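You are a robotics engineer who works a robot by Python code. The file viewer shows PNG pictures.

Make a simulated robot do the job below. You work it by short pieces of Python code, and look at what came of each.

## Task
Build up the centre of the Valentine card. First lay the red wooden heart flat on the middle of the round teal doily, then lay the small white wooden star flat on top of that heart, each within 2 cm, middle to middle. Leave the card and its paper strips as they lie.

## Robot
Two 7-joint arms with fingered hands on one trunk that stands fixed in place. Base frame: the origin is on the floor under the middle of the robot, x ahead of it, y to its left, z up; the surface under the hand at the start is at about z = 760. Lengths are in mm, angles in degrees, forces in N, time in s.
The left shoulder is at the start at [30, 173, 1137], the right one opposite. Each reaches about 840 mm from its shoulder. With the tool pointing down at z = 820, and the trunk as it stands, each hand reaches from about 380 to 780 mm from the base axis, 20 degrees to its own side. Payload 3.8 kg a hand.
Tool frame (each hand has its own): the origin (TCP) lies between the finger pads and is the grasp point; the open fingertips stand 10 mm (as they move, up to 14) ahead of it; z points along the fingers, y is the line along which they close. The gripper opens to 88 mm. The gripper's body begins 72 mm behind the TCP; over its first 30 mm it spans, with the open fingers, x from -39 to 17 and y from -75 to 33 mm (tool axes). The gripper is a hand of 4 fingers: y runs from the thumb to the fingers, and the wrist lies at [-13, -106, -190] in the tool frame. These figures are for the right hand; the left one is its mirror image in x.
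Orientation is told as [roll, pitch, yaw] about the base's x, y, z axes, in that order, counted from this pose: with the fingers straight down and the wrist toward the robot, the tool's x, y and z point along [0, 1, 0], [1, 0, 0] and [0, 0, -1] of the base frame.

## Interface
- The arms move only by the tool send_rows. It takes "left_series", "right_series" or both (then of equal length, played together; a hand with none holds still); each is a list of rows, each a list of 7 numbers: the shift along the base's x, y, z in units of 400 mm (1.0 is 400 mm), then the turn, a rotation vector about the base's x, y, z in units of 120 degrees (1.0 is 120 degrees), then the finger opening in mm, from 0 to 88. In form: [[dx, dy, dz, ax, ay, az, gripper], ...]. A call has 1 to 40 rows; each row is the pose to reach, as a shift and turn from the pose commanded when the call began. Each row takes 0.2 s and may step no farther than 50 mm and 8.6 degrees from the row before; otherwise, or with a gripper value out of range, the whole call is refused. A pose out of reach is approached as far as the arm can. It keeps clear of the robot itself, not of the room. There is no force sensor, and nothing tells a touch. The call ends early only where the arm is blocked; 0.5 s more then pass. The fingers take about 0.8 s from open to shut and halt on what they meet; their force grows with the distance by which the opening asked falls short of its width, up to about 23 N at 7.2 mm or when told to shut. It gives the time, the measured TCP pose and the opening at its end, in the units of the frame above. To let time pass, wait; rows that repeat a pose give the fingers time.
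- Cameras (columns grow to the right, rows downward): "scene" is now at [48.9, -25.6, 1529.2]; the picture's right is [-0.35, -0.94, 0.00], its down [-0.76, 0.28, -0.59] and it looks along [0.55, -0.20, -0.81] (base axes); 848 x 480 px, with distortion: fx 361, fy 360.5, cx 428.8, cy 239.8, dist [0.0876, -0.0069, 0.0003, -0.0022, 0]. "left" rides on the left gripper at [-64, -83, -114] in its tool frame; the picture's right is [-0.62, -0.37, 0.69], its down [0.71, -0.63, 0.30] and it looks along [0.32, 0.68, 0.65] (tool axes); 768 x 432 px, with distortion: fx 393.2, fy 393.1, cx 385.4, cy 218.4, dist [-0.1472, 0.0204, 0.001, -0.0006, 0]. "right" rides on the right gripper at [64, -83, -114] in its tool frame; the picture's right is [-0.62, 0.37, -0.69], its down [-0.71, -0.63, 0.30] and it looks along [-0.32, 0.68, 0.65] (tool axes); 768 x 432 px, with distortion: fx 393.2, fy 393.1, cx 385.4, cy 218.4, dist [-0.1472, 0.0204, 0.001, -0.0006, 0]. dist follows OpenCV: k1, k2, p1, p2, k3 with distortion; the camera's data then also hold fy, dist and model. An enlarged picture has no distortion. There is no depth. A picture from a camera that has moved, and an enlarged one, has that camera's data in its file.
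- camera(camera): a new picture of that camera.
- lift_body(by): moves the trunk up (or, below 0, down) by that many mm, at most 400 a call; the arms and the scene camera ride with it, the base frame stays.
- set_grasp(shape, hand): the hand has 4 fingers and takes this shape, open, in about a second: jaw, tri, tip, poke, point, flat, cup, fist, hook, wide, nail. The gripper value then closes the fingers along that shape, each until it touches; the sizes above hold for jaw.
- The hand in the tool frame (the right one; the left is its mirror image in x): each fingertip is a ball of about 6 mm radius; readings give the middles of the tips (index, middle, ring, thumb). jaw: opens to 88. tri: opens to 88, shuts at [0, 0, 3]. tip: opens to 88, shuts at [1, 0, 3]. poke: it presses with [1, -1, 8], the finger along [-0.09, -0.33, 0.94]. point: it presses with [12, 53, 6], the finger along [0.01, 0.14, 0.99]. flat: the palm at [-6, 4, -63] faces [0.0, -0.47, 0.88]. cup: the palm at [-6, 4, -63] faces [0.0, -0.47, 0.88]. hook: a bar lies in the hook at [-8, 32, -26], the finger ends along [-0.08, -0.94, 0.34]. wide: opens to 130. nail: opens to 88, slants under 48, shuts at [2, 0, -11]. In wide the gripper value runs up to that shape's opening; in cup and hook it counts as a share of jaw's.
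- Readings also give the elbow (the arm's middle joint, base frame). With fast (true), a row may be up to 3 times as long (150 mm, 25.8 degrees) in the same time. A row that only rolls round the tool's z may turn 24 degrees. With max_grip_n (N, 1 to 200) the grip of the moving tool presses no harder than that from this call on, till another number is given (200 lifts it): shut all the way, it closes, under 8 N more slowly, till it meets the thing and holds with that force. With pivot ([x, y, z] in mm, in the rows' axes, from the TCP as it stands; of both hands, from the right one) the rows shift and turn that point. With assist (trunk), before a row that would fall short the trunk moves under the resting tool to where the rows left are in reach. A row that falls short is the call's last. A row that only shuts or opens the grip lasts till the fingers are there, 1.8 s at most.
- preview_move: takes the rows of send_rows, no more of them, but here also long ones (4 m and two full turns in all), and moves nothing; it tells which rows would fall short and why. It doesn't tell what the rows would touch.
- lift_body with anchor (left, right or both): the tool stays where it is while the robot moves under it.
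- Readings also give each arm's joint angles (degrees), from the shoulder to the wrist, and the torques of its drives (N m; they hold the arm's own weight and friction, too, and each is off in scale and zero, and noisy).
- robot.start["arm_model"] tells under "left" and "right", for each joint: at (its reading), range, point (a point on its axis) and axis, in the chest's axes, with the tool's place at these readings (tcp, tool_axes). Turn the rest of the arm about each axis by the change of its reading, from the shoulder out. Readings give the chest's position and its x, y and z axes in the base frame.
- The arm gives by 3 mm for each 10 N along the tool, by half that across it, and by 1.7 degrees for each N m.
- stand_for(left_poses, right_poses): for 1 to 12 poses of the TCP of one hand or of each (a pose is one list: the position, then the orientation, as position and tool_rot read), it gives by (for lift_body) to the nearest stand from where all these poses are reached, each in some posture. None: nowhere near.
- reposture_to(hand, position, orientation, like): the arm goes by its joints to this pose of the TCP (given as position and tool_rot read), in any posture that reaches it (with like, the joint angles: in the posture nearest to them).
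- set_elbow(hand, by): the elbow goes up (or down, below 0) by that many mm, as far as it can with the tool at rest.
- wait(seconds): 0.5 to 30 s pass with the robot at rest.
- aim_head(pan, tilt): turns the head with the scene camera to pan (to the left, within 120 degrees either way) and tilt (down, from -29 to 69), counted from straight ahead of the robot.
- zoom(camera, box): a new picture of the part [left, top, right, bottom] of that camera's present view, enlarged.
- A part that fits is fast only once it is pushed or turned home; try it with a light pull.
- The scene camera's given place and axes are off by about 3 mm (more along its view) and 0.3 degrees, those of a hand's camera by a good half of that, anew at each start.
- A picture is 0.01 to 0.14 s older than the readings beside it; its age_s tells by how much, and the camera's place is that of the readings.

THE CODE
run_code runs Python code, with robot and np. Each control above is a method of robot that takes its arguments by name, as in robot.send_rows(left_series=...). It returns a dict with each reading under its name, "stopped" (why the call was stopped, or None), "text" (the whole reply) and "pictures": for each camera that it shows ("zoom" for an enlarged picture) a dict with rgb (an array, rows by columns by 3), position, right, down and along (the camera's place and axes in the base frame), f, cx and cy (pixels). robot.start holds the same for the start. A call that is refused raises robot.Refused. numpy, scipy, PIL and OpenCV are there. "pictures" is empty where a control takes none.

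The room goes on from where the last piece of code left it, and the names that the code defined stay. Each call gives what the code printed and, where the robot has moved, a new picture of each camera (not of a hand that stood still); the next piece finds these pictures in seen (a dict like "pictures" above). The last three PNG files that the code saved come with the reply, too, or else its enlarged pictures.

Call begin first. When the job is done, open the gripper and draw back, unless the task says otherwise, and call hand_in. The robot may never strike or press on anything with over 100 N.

Request:
begin()

```text
The code runs in /workdir/runs/start0.
t: 0.0
left_position: [575.0, -14.7, 937.8]
left_tool_rot: [-0.1, -0.1, 0.0]
left_gripper_width: 87.6
left_shape: jaw
left_fingertips: [[-5.5, 48.4, 2.2], [9.3, 50.6, 2.8], [23.0, 49.6, -0.2], [0.0, -50.8, 0.6]]
left_joint angles: [-24.6, 53.3, -6.0, 95.0, 93.0, -24.0, -84.4]
left_joint torques: [-4.87, -12.88, 1.22, -3.02, -0.32, 0.09, -0.03]
left_elbow: [286.7, 123.7, 1329.9]
right_position: [334.8, -353.1, 983.8]
right_tool_rot: [0.0, 0.1, 0.0]
right_gripper_width: 87.6
right_shape: jaw
right_fingertips: [[4.9, 49.5, 1.6], [-8.3, 50.4, 3.5], [-23.2, 49.5, -0.4], [-0.3, -50.1, 0.8]]
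right_joint angles: [60.7, 4.0, 20.9, 140.1, -65.9, -9.8, 21.8]
right_joint torques: [-1.22, -7.66, 1.15, -2.58, -0.02, -0.55, 0.03]
right_elbow: [70.7, -326.0, 1422.6]
trunk travel left (down, up): [-144.0, 446.0]
chest position: [0.2, -0.9, 1137.3]
chest axes: [[1.0, 0.0002, -0.0002], [-0.0002, 1.0, 0.0001], [0.0002, -0.0001, 1.0]]
head pan, tilt: [-20.4, 54.0]
at 0 s; pictures: scene, right, left
```

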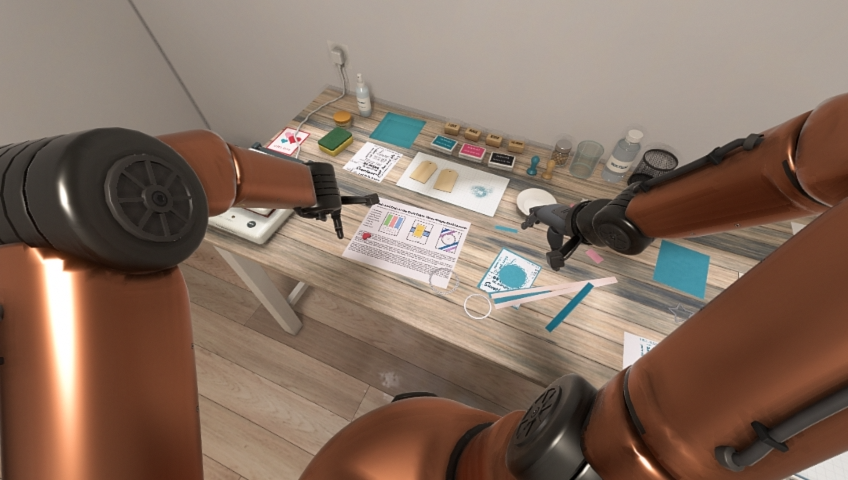

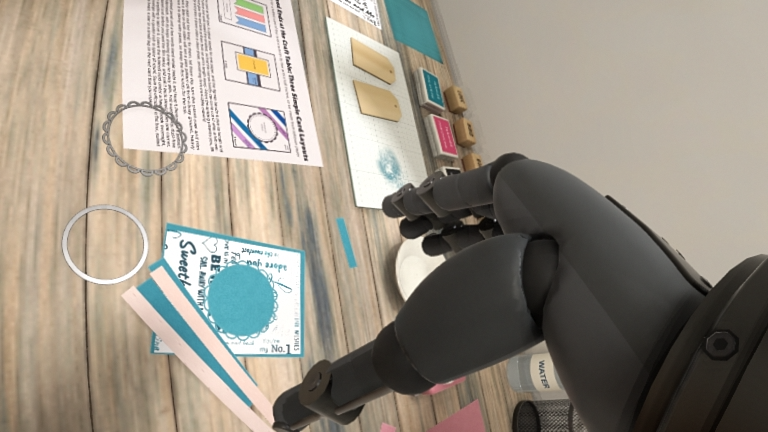

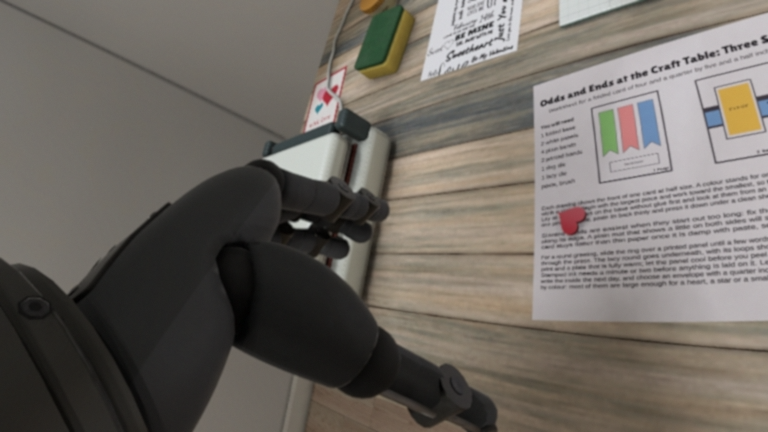

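```python
print(robot.start.keys())
print(robot.start['arm_model'])
for k,v in robot.start['pictures'].items():
    print(k,{a:b for a,b in v.items() if a!='rgb'})
from PIL import Image
def zoom(cam,box,name=None):
    r=robot.zoom(camera=cam,box=box)
    p=r['pictures']['zoom']
    if name: Image.fromarray(p['rgb']).save(name)
    return p
z1=zoom('scene',[330,180,490,300],'z1.png')
z2=zoom('scene',[460,170,660,340],'z2.png')
z3=zoom('scene',[260,60,560,230],'z3.png')
```

```text
dict_keys(['stopped', 'text', 't', 'left_position', 'left_tool_rot', 'left_gripper_width', 'left_shape', 'left_fingertips', 'left_joint angles', 'left_joint torques', 'left_elbow', 'right_position', 'right_tool_rot', 'right_gripper_width', 'right_shape', 'right_fingertips', 'right_joint angles', 'right_joint torques', 'right_elbow', 'trunk travel left (down, up)', 'chest position', 'chest axes', 'head pan, tilt', 'pictures', 'arm_model'])
{'left': {'at': [-24.55, 53.27, -6.03, 95.03, 92.98, -24.0, -84.44], 'range': [[-129.0, 129.0], [-84.0, 118.0], [-147.0, 147.0], [2.0, 147.0], [-164.0, 164.0], [-115.0, 115.0], [-172.0, 172.0]], 'point': [[29.8, 119.3, -148.3], [29.7, 173.6, 0.3], [100.2, 163.1, 65.6], [285.5, 124.1, 193.5], [362.4, 80.4, 143.5], [467.4, -1.5, -8.9], [509.5, -1.5, -64.8]], 'axis': [[-0.0002, 0.343, 0.9393], [0.4156, 0.8544, -0.3119], [-0.7289, 0.1077, -0.6762], [0.3562, 0.903, -0.2401], [-0.5186, 0.4048, 0.7531], [-0.7948, 0.0966, -0.5992], [-0.602, 0.0, 0.7985]], 'slides': [False, False, False, False, False, False, False], 'tcp': [573.4, -14.1, -198.6], 'tool_axes': [[-0.0003, 1.0, -0.0002], [1.0, 0.0003, 0.0003], [0.0003, -0.0002, -1.0]]}, 'right': {'at': [60.68, 3.98, 20.92, 140.15, -65.94, -9.84, 21.81], 'range': [[-129.0, 129.0], [-84.0, 118.0], [-147.0, 147.0], [2.0, 147.0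], [-164.0, 164.0], [-115.0, 115.0], [-172.0, 172.0]], 'point': [[29.8, -119.1, -148.3], [29.7, -173.3, 0.3], [33.0, -211.9, 88.9], [67.8, -322.4, 285.8], [133.9, -353.2, 215.0], [228.2, -366.0, 36.4], [270.3, -366.0, -19.5]], 'axis': [[0.0002, 0.3428, -0.9394], [0.8719, 0.4599, 0.1681], [0.0338, -0.3988, 0.9164], [0.64, 0.7129, 0.2867], [0.4661, -0.0635, -0.8825], [-0.297, 0.9283, -0.2236], [0.6017, 0.0001, -0.7988]], 'slides': [False, False, False, False, False, False, False], 'tcp': [334.1, -353.4, -153.4], 'tool_axes': [[-0.0002, 1.0, -0.0001], [1.0, 0.0002, -0.0002], [-0.0002, -0.0001, -1.0]]}}
scene {'position': array([  48.9,  -25.6, 1529.2]), 'right': array([-0.3488, -0.9372,  0.    ]), 'down': array([-0.7581,  0.2821, -0.5879]), 'along': array([ 0.551 , -0.205 , -0.8089]), 'f': 361.0, 'cx': 428.8, 'cy': 239.8, 'fy': 360.5, 'dist': array([ 0.0876, -0.0069,  0.0003, -0.0022,  0.    ]), 'model': 'radial', 'age_s': 0.02}
right {'position': array([ 250.9, -290.4, 1098.5]), 'right': array([ 0.3692, -0.62  ,  0.6923]), 'down': array([-0.6304, -0.7145, -0.3036]), 'along': array([ 0.6828, -0.3244, -0.6546]), 'f': 393.2, 'cx': 385.4, 'cy': 218.4, 'fy': 393.1, 'dist': array([-0.1472,  0.0204,  0.001 , -0.0006,  0.    ]), 'model': 'radial', 'age_s': 0.043}
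left {'position': array([ 489. ,  -78.6, 1050.8]), 'right': array([-0.3695, -0.6191, -0.6929]), 'down': array([-0.6291,  0.7155, -0.3038]), 'along': array([ 0.6838,  0.3237, -0.6539]), 'f': 393.2, 'cx': 385.4, 'cy': 218.4, 'fy': 393.1, 'dist': array([-0.1472,  0.0204,  0.001 , -0.0006,  0.    ]), 'model': 'radial', 'age_s': 0.021}
at 0 s; pictures: z1.png, z2.png, z3.png
```

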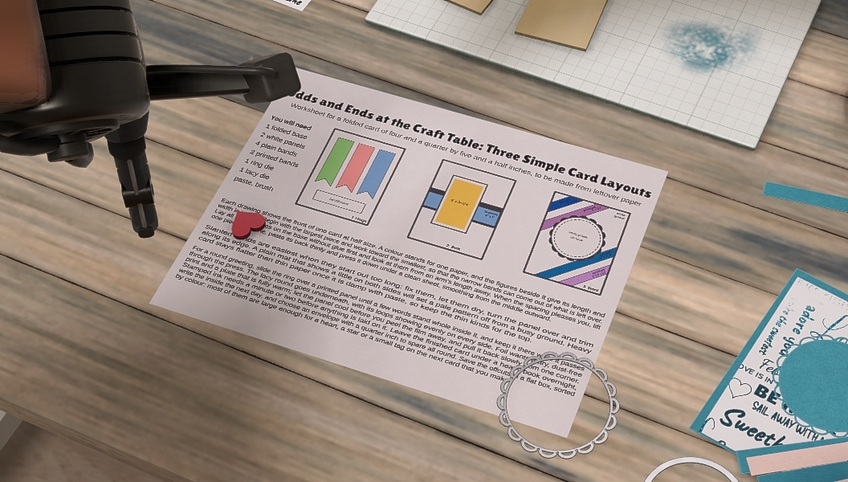

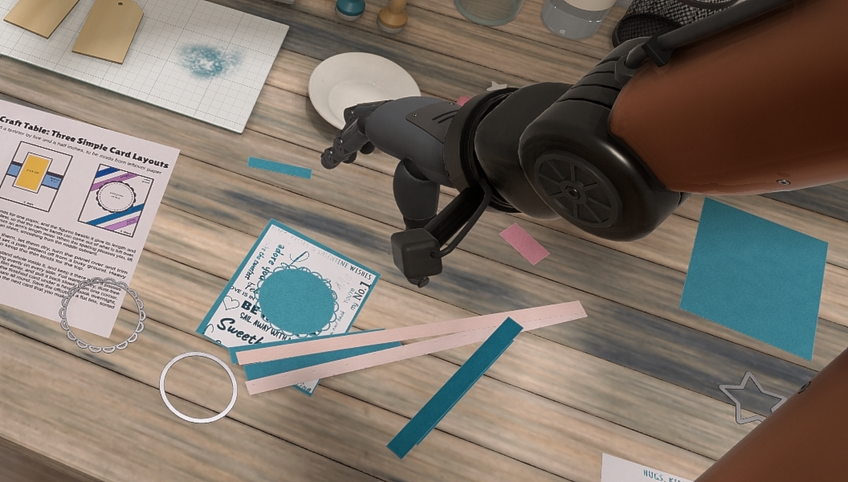

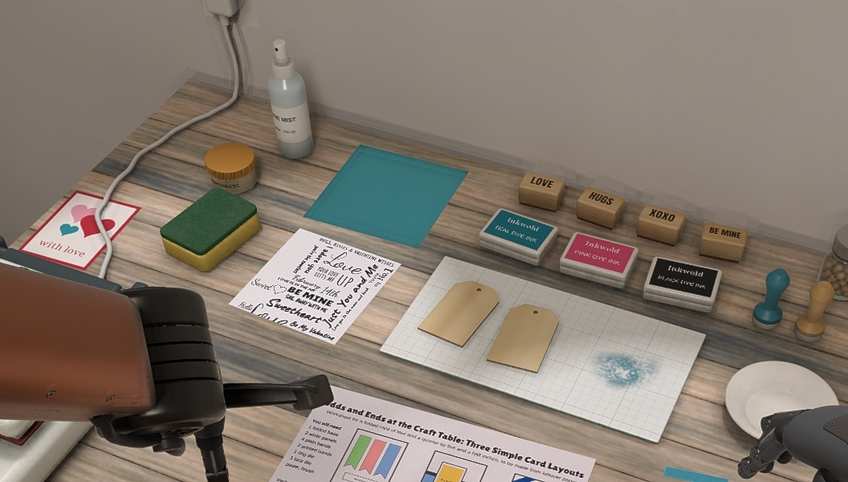

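```python
import cv2
from scipy.spatial.transform import Rotation as Rot
def ray(p,u,v):
    f=p['f'];fy=p.get('fy',f)
    if p.get('dist') is not None and np.any(np.array(p['dist'])!=0):
        K=np.array([[f,0,p['cx']],[0,fy,p['cy']],[0,0,1.]])
        x,y=cv2.undistortPointsIter(np.array([[[u,v]]],float),K,np.array(p['dist'],float),None,None,(3,100,1e-9))[0,0]
    else:
        x,y=(u-p['cx'])/f,(v-p['cy'])/fy
    d=x*np.array(p['right'])+y*np.array(p['down'])+np.array(p['along'])
    return np.array(p['position'],float),d/np.linalg.norm(d)
def onz(p,u,v,z=760):
    o,d=ray(p,u,v); return o+d*(z-o[2])/d[2]
def proj(p,X):
    X=np.array(X,float)-np.array(p['position'])
    c=np.array([X@p['right'],X@p['down'],X@p['along']])
    f=p['f'];fy=p.get('fy',f)
    K=np.array([[f,0,p['cx']],[0,fy,p['cy']],[0,0,1.]])
    d=np.array(p['dist'],float) if p.get('dist') is not None else np.zeros(5)
    return cv2.projectPoints(c[None],np.zeros(3),np.zeros(3),K,d)[0][0,0]
def tri(obs):
    A=np.zeros((3,3));b=np.zeros(3)
    rs=[ray(*o) for o in obs]
    for o,d in rs:
        M=np.eye(3)-np.outer(d,d);A+=M;b+=M@o
    X=np.linalg.solve(A,b)
    return X,[np.linalg.norm(np.cross(X-o,d)) for o,d in rs]
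np.set_printoptions(precision=1,suppress=True)
S=robot.start['pictures']
print({a:b for a,b in z1.items() if a!='rgb'})
print('heart',onz(z1,248,222,764),onz(S['left'],572,220,764), tri([(z1,248,222),(S['left'],572,220)]))
print('doily',onz(z2,297,300),onz(S['right'],242,299), tri([(z2,297,300),(S['right'],242,299)]))
print('star?',onz(z2,495,88))
print('saucer',onz(z2,364,92,775))
z4=zoom('scene',[545,175,625,235],'z4.png')
z5=zoom('left',[530,190,620,250],'z5.png')
z6=zoom('right',[360,300,560,432],'z6.png')
```

```text
{'position': array([  48.9,  -25.6, 1529.2]), 'right': array([-0.3, -0.9,  0. ]), 'down': array([-0.8,  0.3, -0.6]), 'along': array([ 0.6, -0.2, -0.8]), 'f': 1451.3, 'cx': 497.9, 'cy': 240.0, 'age_s': 0.02}
heart [641.2 -70.6 764. ] [632.8 -72.3 764. ] (array([621., -71., 789.]), [np.float64(1.9689203291189066), np.float64(1.9689203291188762)])
doily [ 399.7 -374.5  760. ] [ 393.6 -374.4  760. ] (array([ 396.2, -374. ,  761.1]), [np.float64(2.780586560593332), np.float64(2.780586560593255)])
star? [ 548.7 -677.5  760. ]
saucer [ 579.3 -541.2  775. ]
at 0 s; pictures: z4.png, z5.png, z6.png
```

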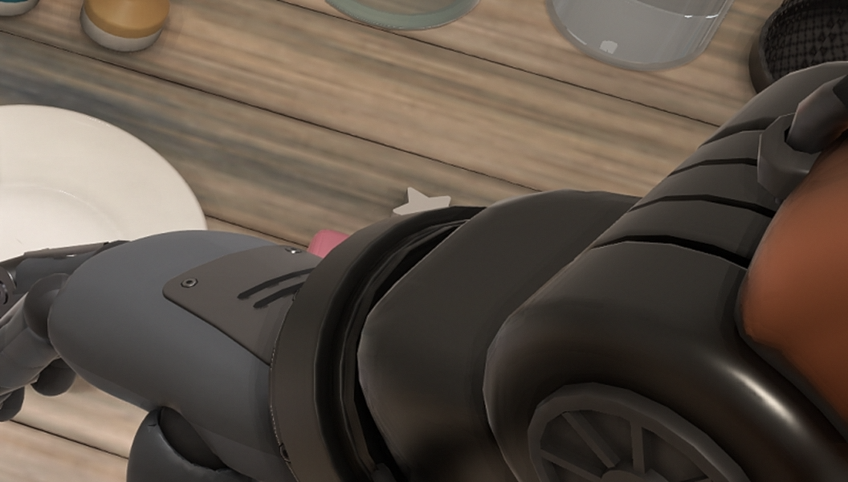

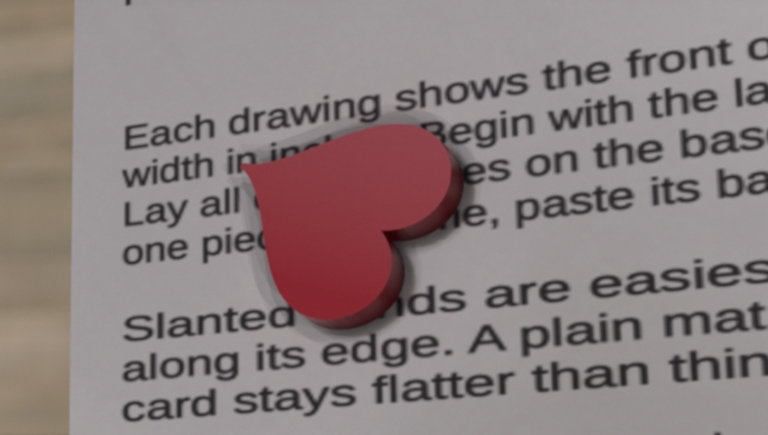

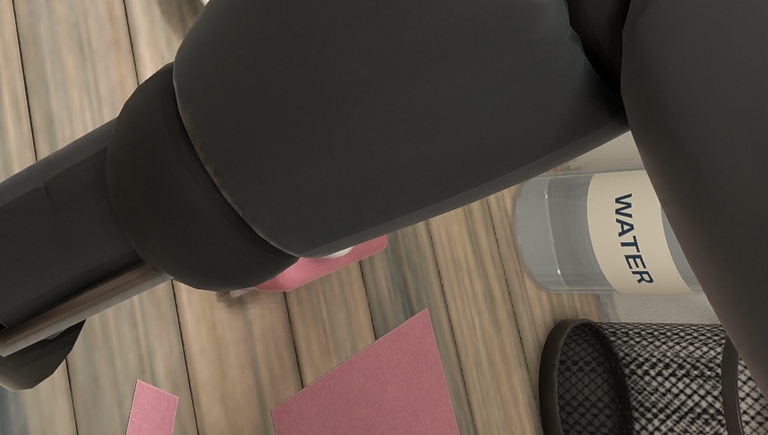

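```python
sc=S['scene']
for n,(u,v) in dict(water=(613,177),jar=(558,163),glass=(582,172),cup=(642,188),st1=(532,173),st2=(548,177),wall1=(330,88),wall2=(620,160)).items():
    print(n,onz(sc,u,v))
R0=np.array([[0,1,0],[1,0,0],[0,0,-1.]]).T
def Rof(rpy): return Rot.from_euler('xyz',rpy,degrees=True).as_matrix()@R0
last=robot.start
cmd={h:dict(p=np.array(last[h+'_position'],float),R=Rof(last[h+'_tool_rot']),g=88.) for h in('left','right')}
def show(r,h):
    print('t',r['t'],h,r[h+'_position'],r[h+'_tool_rot'],'w',r[h+'_gripper_width'],'stopped',r['stopped'])
def mkrows(h,p,R,g,step=30,astep=7,n=None,hold=0):
    c=cmd[h]
    d=p-c['p']; rv=Rot.from_matrix(R@c['R'].T).as_rotvec(degrees=True)
    if n is None: n=max(1,int(np.ceil(np.linalg.norm(d)/step)),int(np.ceil(np.linalg.norm(rv)/astep)))
    rows=[list(d*(i/n)/400)+list(rv*(i/n)/120)+[g] for i in range(1,n+1)]
    rows+= [rows[-1]]*hold
    return [[float(x) for x in r] for r in rows]
def move(h,p=None,rpy=None,g=None,step=30,astep=7,n=None,hold=0,R=None,quiet=False,**kw):
    global last
    c=cmd[h]
    p=c['p'].copy() if p is None else np.array(p,float)
    if R is None: R=c['R'] if rpy is None else Rof(rpy)
    g=c['g'] if g is None else g
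    rows=mkrows(h,p,R,g,step,astep,n,hold)
    r=robot.send_rows(**{h+'_series':rows},**kw)
    last=r
    err=np.linalg.norm(np.array(r[h+'_position'])-p)
    cmd[h]=dict(p=p,R=R,g=g)
    if r['stopped'] or err>6:
        print('!!',r['text'])
        if r['stopped']: cmd[h]=dict(p=np.array(r[h+'_position'],float),R=Rof(r[h+'_tool_rot']),g=g)
    if not quiet: show(r,h)
    return r
def prev(h,p,rpy):
    rows=mkrows(h,np.array(p,float),Rof(rpy),cmd[h]['g'],step=40)
    print(robot.preview_move(**{h+'_series':rows})['text'])
prev('right',[430,-560,930],[0,0,-40])
```

```text
water [ 598.1 -809.1  760. ]
jar [ 708.  -694.4  760. ]
glass [ 648.3 -738.8  760. ]
cup [ 532.  -855.5  760. ]
st1 [ 697.9 -599.3  760. ]
st2 [ 666.  -634.7  760. ]
wall1 [1347.9 -121.6  760. ]
wall2 [ 651.7 -873.   760. ]
every row is in reach
right fingertips at the last pose, as now bent (base frame): [[470.0, -588.0, 928.0], [462.0, -599.0, 927.0], [453.0, -610.0, 930.0], [391.0, -528.0, 929.0]]
at 0 s; pictures: scene
```

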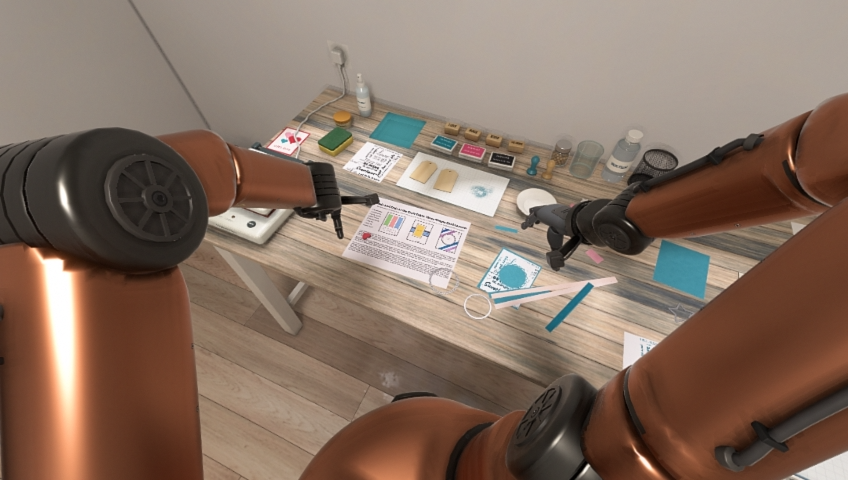

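```python
r=move('right',[390,-620,930],[0,0,-43])
print(r['right_joint angles'],r['right_elbow'])
```

```text
t 2.5 right [388.4, -619.6, 929.0] [-0.2, 0.1, -42.8] w 87.6 stopped None
[51.4, 30.5, -2.5, 95.3, -34.8, 2.5, 18.8] [150.1, -409.7, 1329.7]
at 2 s; pictures: scene, right
```

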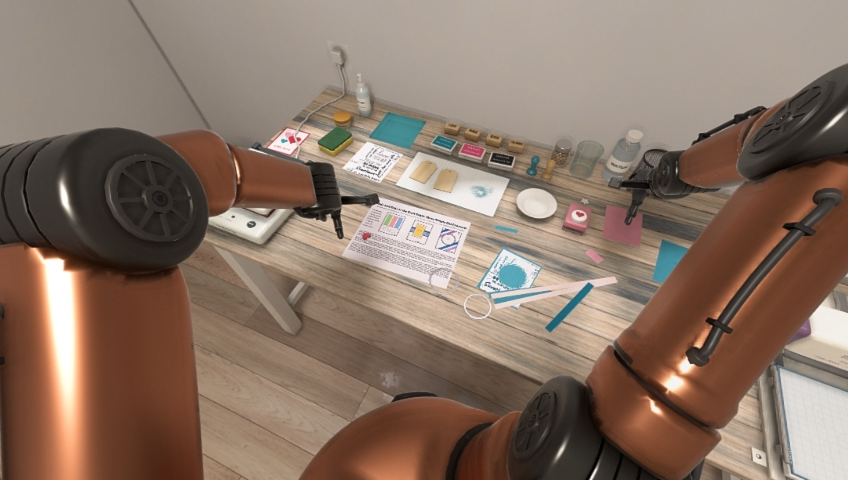

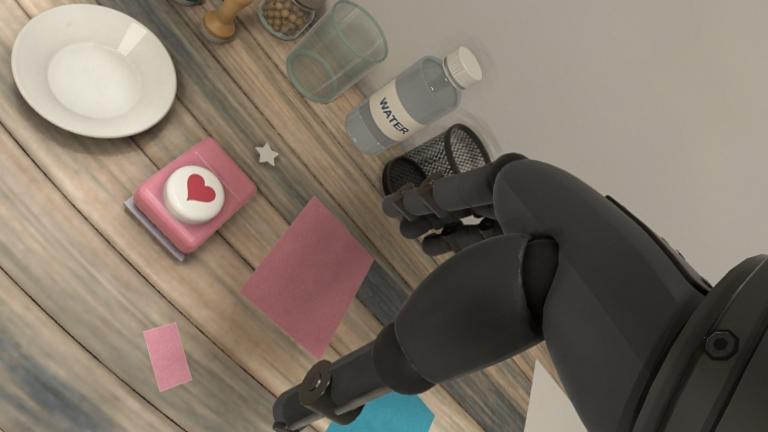

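```python
P1=dict(seen)
zs1=zoom('right',[230,125,310,185],'a.png')
zs2=zoom('scene',[550,185,620,240],'b.png')
zs3=zoom('right',[100,100,330,280],'c.png')
```

```text
at 2 s; pictures: a.png, b.png, c.png
```

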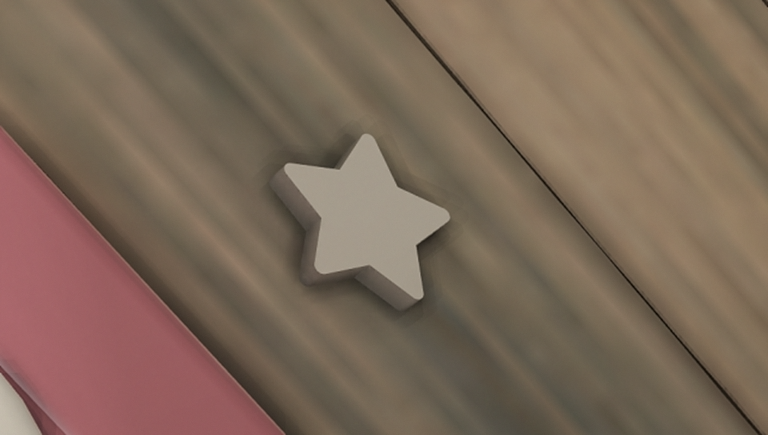

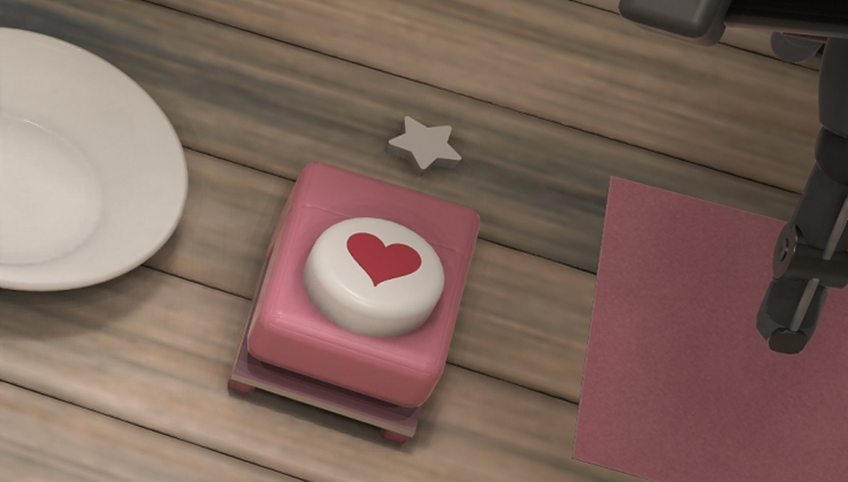

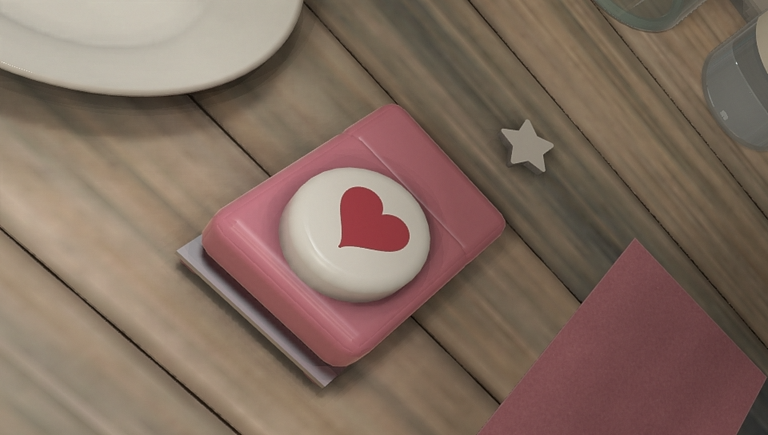

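```python
tipsR=[(367,134),(450,216),(421,298),(317,272),(286,165)]
tipsS=[(407,117),(451,127),(460,159),(423,168),(390,141)]
for a,b in zip(tipsR,tipsS):
    print(onz(zs1,*a,765),onz(zs2,*b,765),tri([(zs1,*a),(zs2,*b)]))
print('punch')
for a,b in [((392,103),(310,165)),((505,222),(480,213)),((340,247),(376,287)),((178,252),(233,370)),((322,385),(412,430))]:
    print(tri([(zs3,*a),(zs2,*b)]))
print('pink paper',tri([(zs3,635,239),(zs2,611,177)]))
hp=[(243,165),(400,124),(458,172),(384,233),(388,285),(335,320),(275,280)]
print([onz(z5,*a,765) for a in hp])
```

```text
[ 549.  -678.2  765. ] [ 553.9 -676.3  765. ] (array([ 558.9, -685.3,  753.5]), [np.float64(2.235490710149492), np.float64(2.2354907101495636)])
[ 540.  -689.2  765. ] [ 545.3 -687.   765. ] (array([ 550. , -696.7,  753.2]), [np.float64(2.567730412046732), np.float64(2.5677304120465574)])
[ 527.2 -684.1  765. ] [ 532.6 -681.6  765. ] (array([ 535.3, -689.3,  756. ]), [np.float64(2.7711730092182507), np.float64(2.7711730092180216)])
[ 527.8 -670.1  765. ] [ 533.5 -668.3  765. ] (array([ 534.4, -673.4,  758.7]), [np.float64(2.7584886065128464), np.float64(2.758488606512616)])
[ 541.7 -666.8  765. ] [ 547.  -665.1  765. ] (array([ 549.8, -671.8,  756.3]), [np.float64(2.4345228110709827), np.float64(2.4345228110710257)])
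punch
(array([ 530.2, -616.6,  787.7]), [np.float64(1.8629515701952901), np.float64(1.8629515701952453)])
(array([ 490.6, -649.1,  795.1]), [np.float64(2.2980203611672767), np.float64(2.2980203611671435)])
(array([ 469.8, -593.4,  807.1]), [np.float64(2.3345078583122065), np.float64(2.3345078583121173)])
(array([ 477.6, -562.6,  771.2]), [np.float64(2.9705390070779853), np.float64(2.970539007078062)])
(array([ 438.5, -598. ,  775. ]), [np.float64(2.6089231147696115), np.float64(2.608923114769451)])
pink paper (array([ 502.6, -717.1,  772.8]), [np.float64(2.974239395978126), np.float64(2.9742393959780458)])
[array([645.4, -68.9, 765. ]), array([636.4, -82.7, 765. ]), array([628.1, -82.8, 765. ]), array([628.6, -73.4, 765. ]), array([624. , -69.8, 765. ]), array([625.1, -63.6, 765. ]), array([633. , -62.4, 765. ])]
at 2 s; pictures: none, as the robot has not moved
```

```python
prev('left',[380,300,990],[0,0,10])
r=move('left',[380,300,990],[0,0,10],step=35)
r=move('right',[400,-420,930],[0,0,-20])
r=robot.set_grasp(shape='nail',hand='right'); print(r['text'])
```

```text
every row is in reach
left fingertips at the last pose, as now bent (base frame): [[428.0, 304.0, 989.0], [426.0, 318.0, 988.0], [424.0, 332.0, 991.0], [329.0, 292.0, 990.0]]
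t 5.2 left [377.4, 301.2, 990.0] [0.1, 0.1, 10.0] w 87.6 stopped None
t 7.1 right [396.3, -421.2, 930.4] [-0.1, 0.0, -19.9] w 87.6 stopped None
t: 8.0
left_position: [377.3, 300.5, 990.3]
left_tool_rot: [0.2, 0.1, 10.0]
left_gripper_width: 87.6
left_shape: jaw
left_fingertips: [[-5.5, 48.4, 2.2], [9.3, 50.6, 2.8], [23.0, 49.6, -0.2], [0.0, -50.8, 0.6]]
left_joint angles: [10.5, 6.9, -12.5, 141.3, 24.9, -13.1, -45.6]
left_joint torques: [-2.05, -6.29, 1.17, -2.42, -0.21, -0.26, -0.11]
left_elbow: [101.1, 300.7, 1427.4]
right_position: [396.6, -421.2, 930.2]
right_tool_rot: [-0.1, 0.1, -19.9]
right_gripper_width: 88.0
right_shape: nail
right_fingertips: [[0.8, 49.1, 1.8], [-6.8, -2.4, -34.8], [-20.9, -6.2, -42.0], [-0.3, -50.1, 0.8]]
right_joint angles: [18.9, 22.1, -23.5, 125.8, -26.3, -15.4, 4.8]
right_joint torques: [-2.12, -9.12, 0.44, -2.86, -0.11, -0.48, 0.08]
right_elbow: [167.4, -330.9, 1384.8]
trunk travel left (down, up): [-144.0, 446.0]
chest position: [0.1, -0.8, 1137.3]
chest axes: [[1.0, 0.0, -0.0002], [0.0, 1.0, 0.0], [0.0002, 0.0, 1.0]]
head pan, tilt: [-20.4, 54.0]
at 8 s; pictures: scene, right, left
```

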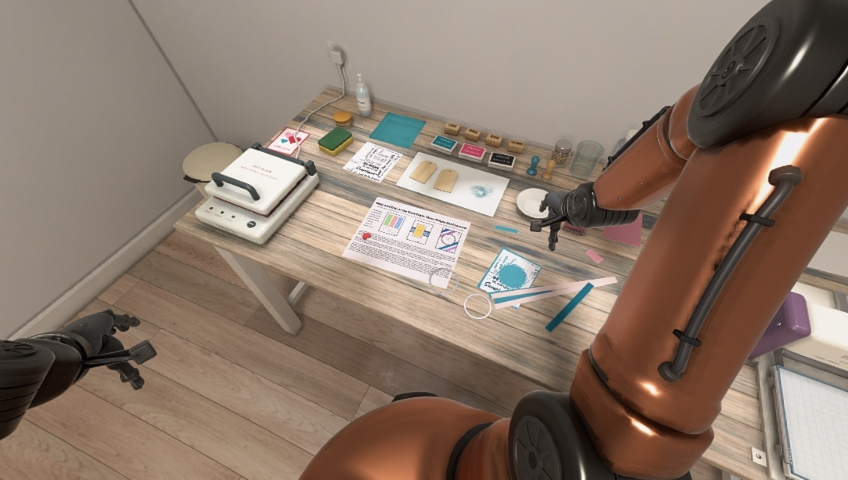

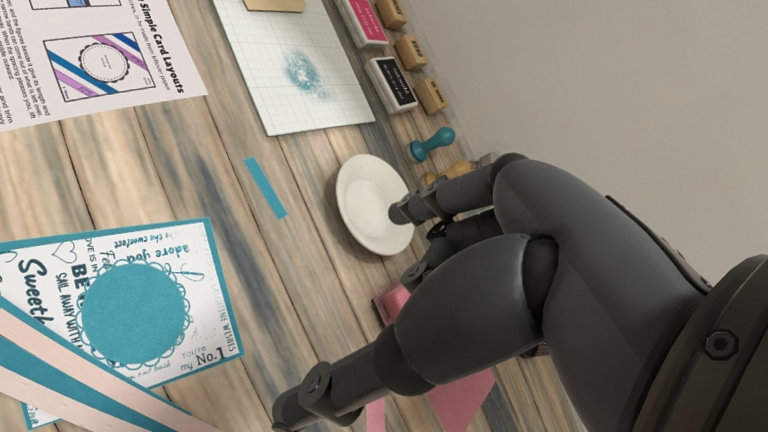

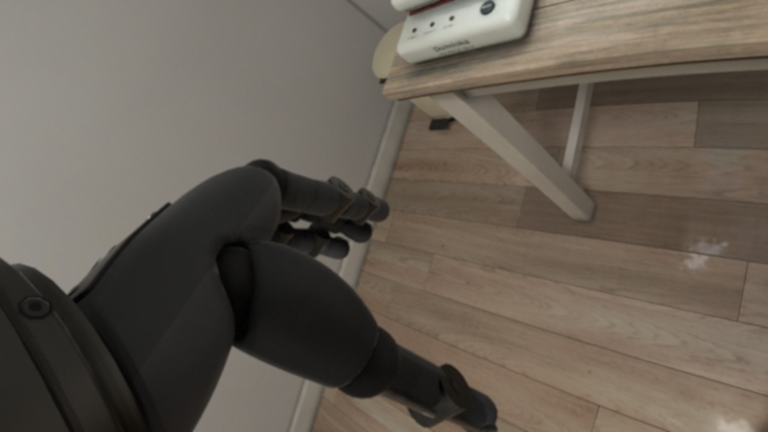

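```python
P2=dict(seen)
zc0=zoom('scene',[465,235,625,340],'card0.png')
zd=zoom('right',[40,225,240,400],'doily.png')
for g in [60,48,40,34,28,22,16,8,0,34]:
    r=move('right',g=g,quiet=True,hold=1)
    print(g,r['right_gripper_width'],r['right_fingertips'][0],r['right_fingertips'][3],r['right_position'])
zf=zoom('right',[250,170,520,400],'fing.png')
```

```text
60 59.6 [-0.2, 35.7, -2.6] [-0.3, -36.2, -3.8] [396.6, -421.2, 930.1]
48 47.6 [-0.1, 28.6, -10.8] [0.3, -29.9, -11.2] [396.6, -421.2, 930.1]
40 39.9 [0.6, 25.0, -10.8] [-0.4, -26.0, -11.2] [396.6, -421.2, 930.1]
34 33.6 [1.2, 23.1, -9.5] [1.2, -23.3, -12.2] [396.6, -421.2, 930.1]
28 28.2 [1.6, 20.1, -10.9] [0.6, -21.2, -12.4] [396.6, -421.2, 930.1]
22 21.9 [2.1, 17.3, -10.4] [2.3, -17.0, -10.9] [396.6, -421.2, 930.1]
16 15.9 [2.2, 14.1, -9.6] [1.6, -14.9, -11.9] [396.6, -421.2, 930.1]
8 7.5 [3.2, 9.8, -10.4] [1.2, -11.0, -11.3] [396.6, -421.2, 930.1]
0 0.2 [2.4, 3.8, -11.3] [1.8, -4.7, -12.0] [396.6, -421.2, 930.1]
34 32.8 [0.9, 22.8, -10.2] [0.9, -22.9, -10.5] [396.6, -421.2, 930.1]
at 19 s; pictures: scene, right, card0.png, doily.png, fing.png
```

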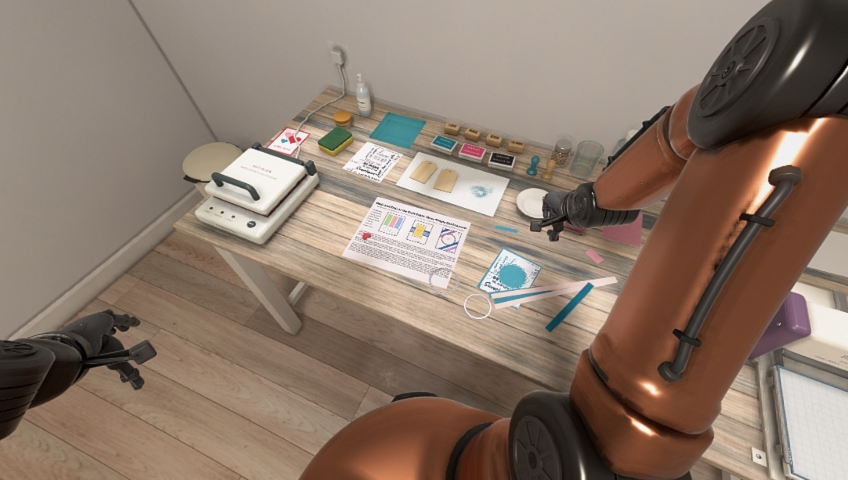

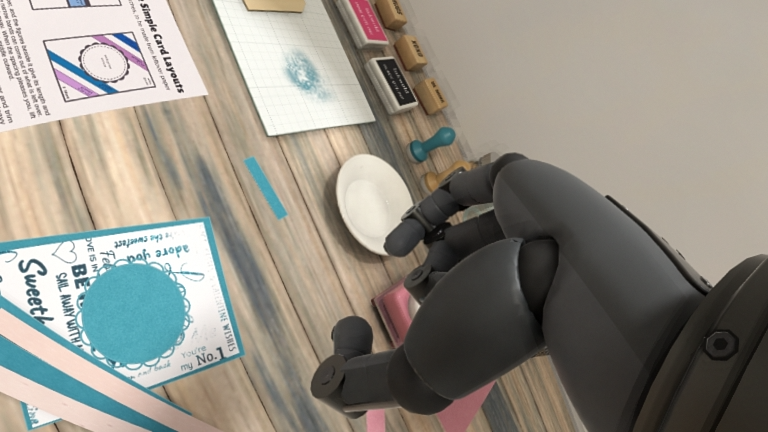

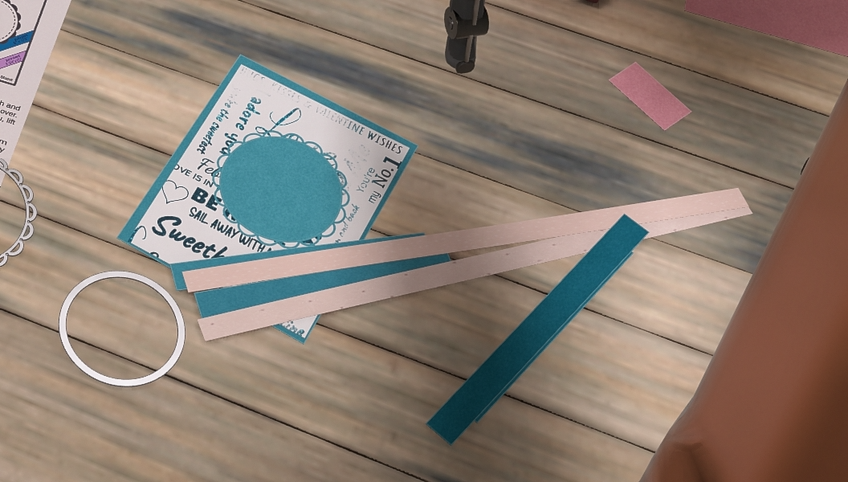

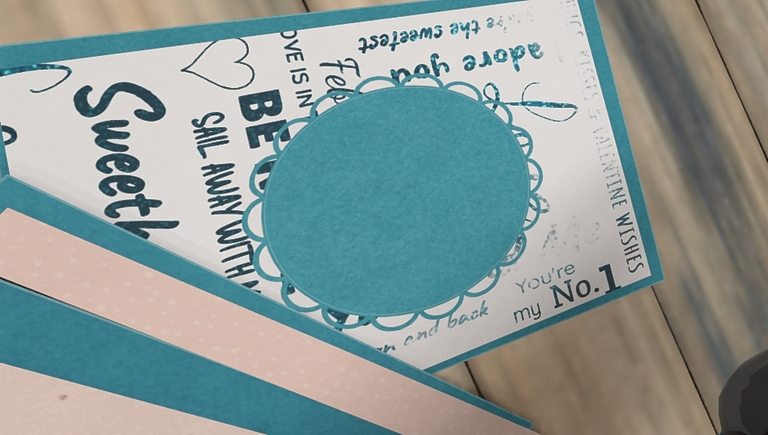

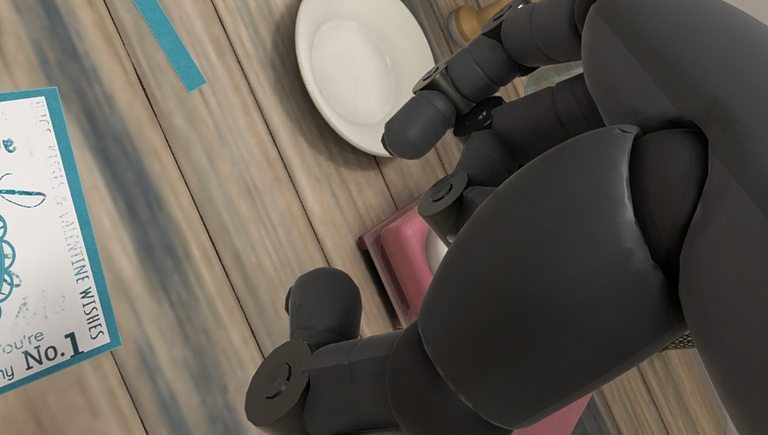

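```python
def sync(h):
    cmd[h]['p']=np.array(last[h+'_position'],float); cmd[h]['R']=Rof(last[h+'_tool_rot'])
sync('right')
r=move('right',[380,-420,860],[0,0,-20])
pa=robot.camera(camera='right')['pictures']['right']
Image.fromarray(pa['rgb']).save('a.png')
sync('right')
r=move('right',[440,-400,860],[0,0,30])
pb=robot.camera(camera='right')['pictures']['right']
Image.fromarray(pb['rgb']).save('b.png')
```

```text
t 20.5 right [382.5, -418.6, 860.7] [-0.1, 0.0, -19.9] w 32.8 stopped None
t 22.4 right [440.1, -400.8, 858.7] [0.3, -0.2, 30.1] w 32.8 stopped None
at 22 s; pictures: scene, right, a.png, b.png
```

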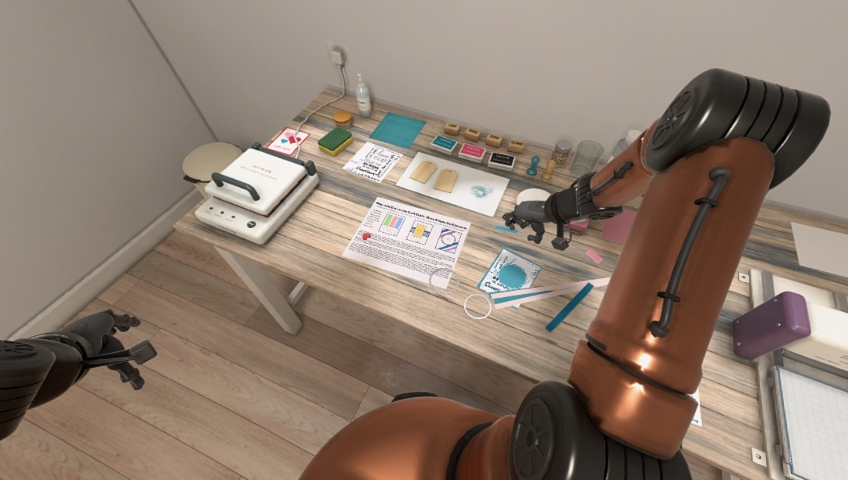

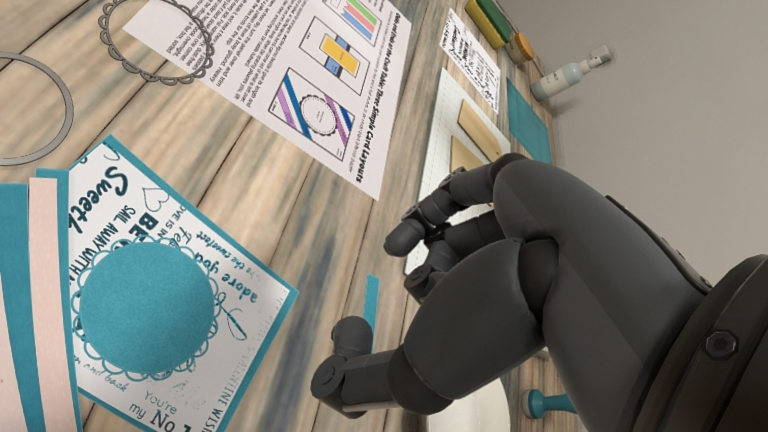

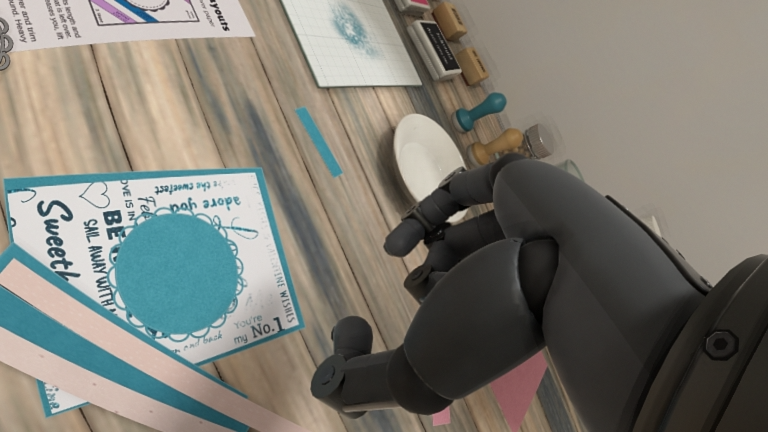

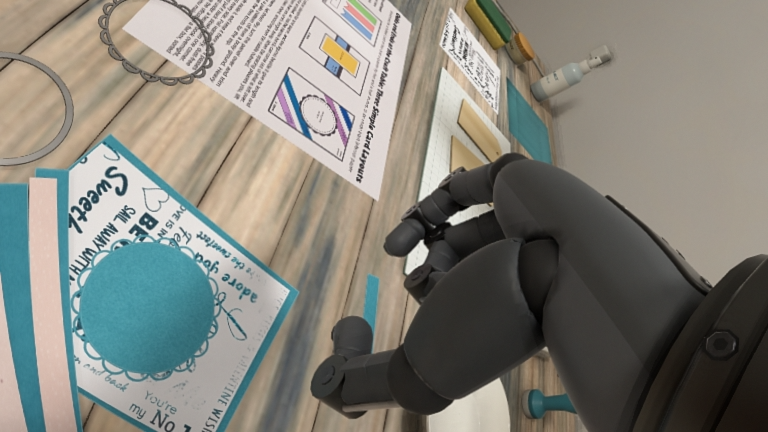

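```python
cmd['right']['p']=np.array([440.4,-400.4,859.2])
p0=S['right'];p2=P2['right']
print(tri([(p0,305,251),(p2,210,218),(pa,262,168),(pb,298,292)]))
print(tri([(p0,167,224),(pa,4,179),(pb,110,134)]))
print(tri([(p0,303,357),(p2,244,355),(pa,304,326)]))
print('sheet corner',tri([(p0,323,166),(p2,208,95),(pa,255,36),(pb,378,200)]))
def ortho(p,c,z,half=50,res=0.2):
    n=int(2*half/res)
    xs=c[0]+half-np.arange(n)*res; ys=c[1]+half-np.arange(n)*res
    X,Y=np.meshgrid(xs,ys,indexing='ij')
    W=np.stack([X,Y,np.full_like(X,z)],-1).reshape(-1,3)-np.array(p['position'])
    C=np.stack([W@p['right'],W@p['down'],W@p['along']],-1)
    x=C[:,0]/C[:,2];y=C[:,1]/C[:,2]
    if p.get('dist') is not None:
        k1,k2,a,b,k3=p['dist'];r2=x*x+y*y;s=1+k1*r2+k2*r2**2+k3*r2**3
        x,y=x*s+2*a*x*y+b*(r2+2*x*x),y*s+a*(r2+2*y*y)+2*b*x*y
    u=(p['f']*x+p['cx']).reshape(n,n).astype(np.float32);v=(p.get('fy',p['f'])*y+p['cy']).reshape(n,n).astype(np.float32)
    return cv2.remap(np.ascontiguousarray(p['rgb']),u,v,cv2.INTER_CUBIC)
def grid(im,half,res,sp=10):
    im=im.copy();n=im.shape[0]
    for k in np.arange(-(half//sp)*sp,half+1,sp):
        i=int(round((half+k)/res))
        if 0<=i<n:
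            col=np.array([255,255,0]) if k==0 else np.array([255,255,255])
            im[i,:]=(im[i,:]*0.6+0.4*col).astype(np.uint8);im[:,i]=(im[:,i]*0.6+0.4*col).astype(np.uint8)
    return im
ims=[grid(ortho(p,(396,-374),761,50,0.25),50,0.25) for p in (p0,p2,pa,pb)]
Image.fromarray(np.vstack([np.hstack(ims[:2]),np.hstack(ims[2:])])).save('o.png')
```

```text
(array([ 479.1, -396. ,  759.9]), [np.float64(0.04755611734458113), np.float64(0.3376408190658658), np.float64(0.39539298704029757), np.float64(0.534679842893918)])
(array([ 397.1, -281.7,  761.3]), [np.float64(0.706424565801894), np.float64(0.8713256737315548), np.float64(0.16611911704322221)])
(array([ 392.4, -458.6,  755.8]), [np.float64(0.6906223888684265), np.float64(0.5321995431036401), np.float64(0.7601033191592285)])
sheet corner (array([ 579.7, -350.7,  762.2]), [np.float64(0.18532234202274236), np.float64(0.5392835334750357), np.float64(0.385343590032986), np.float64(0.11223519453503587)])
at 22 s; pictures: o.png
```

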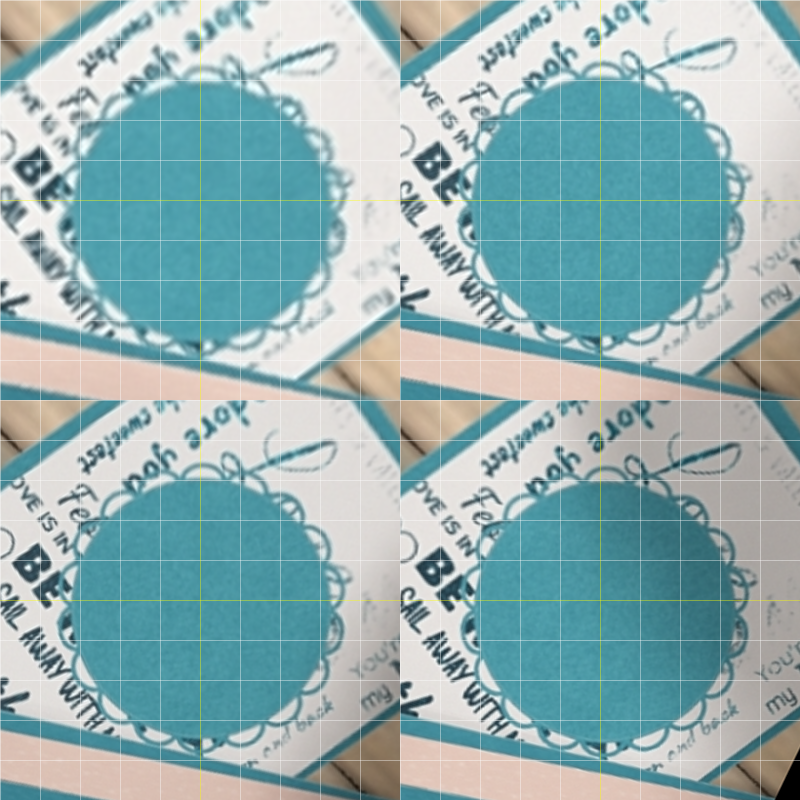

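```python
prev('right',[610,-100,850],[0,0,30])
r=move('right',[610,-100,850],[0,0,30],step=35)
print(r['right_joint angles'],r['right_elbow'])
ha=robot.camera(camera='right')['pictures']['right']
c=proj(ha,[633,-72,764]);print(c)
hza=zoom('right',[int(c[0]-60),int(c[1]-40),int(c[0]+60),int(c[1]+40)],'a.png')
```

```text
every row is in reach
right fingertips at the last pose, as now bent (base frame): [[629.0, -88.0, 860.0], [611.0, -108.0, 890.0], [615.0, -122.0, 897.0], [590.0, -111.0, 861.0]]
t 24.8 right [611.8, -99.3, 850.2] [0.3, -0.3, 30.0] w 32.8 stopped None
[-5.3, 61.3, -12.5, 84.7, -103.1, -10.8, 73.2] [329.9, -196.2, 1261.8]
[274.8 261.8]
at 25 s; pictures: scene, right, a.png
```

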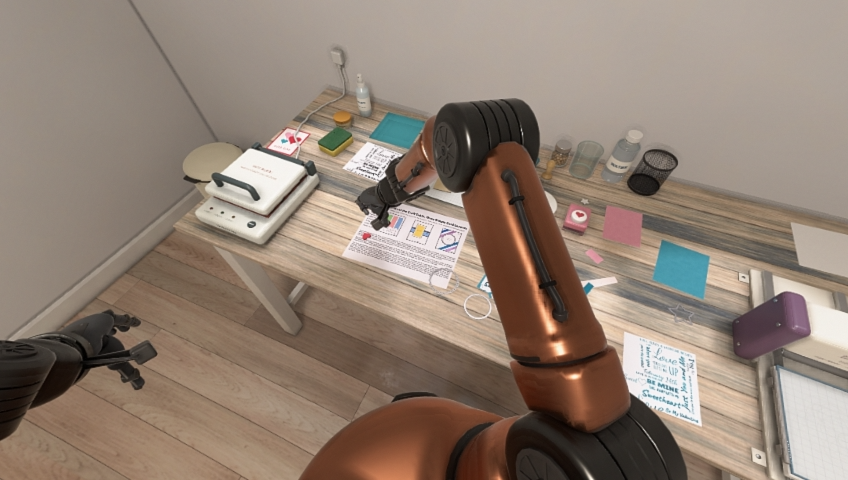

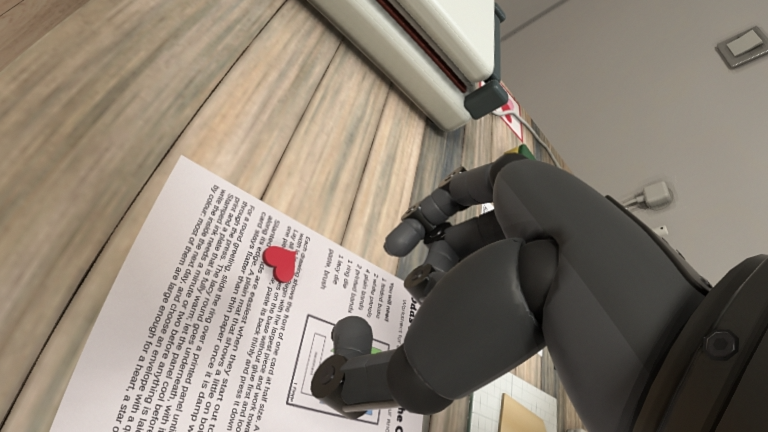

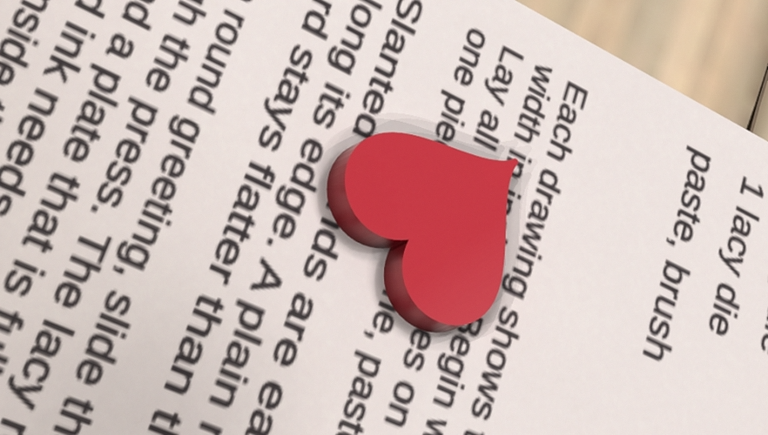

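```python
r=move('right',[640,-85,840],[0,0,-30],step=35)
print(r['right_joint angles'],r['right_elbow'])
hb=robot.camera(camera='right')['pictures']['right']
c=proj(hb,[633,-72,764]);print(c)
hzb=zoom('right',[int(c[0]-60),int(c[1]-40),int(c[0]+60),int(c[1]+40)],'a.png')
ims=[grid(ortho(p,(633,-73),765,25,0.125),25,0.125,5) for p in (hza,hzb,z5)]
Image.fromarray(np.hstack(ims)).save('o.png')
```

```text
t 27.0 right [640.3, -85.2, 838.1] [0.3, -0.1, -30.2] w 32.8 stopped None
[-1.1, 71.4, 13.9, 73.7, -97.2, 47.9, 106.8] [343.6, -185.0, 1206.2]
[242.7 328.8]
at 27 s; pictures: scene, right, a.png, o.png
```

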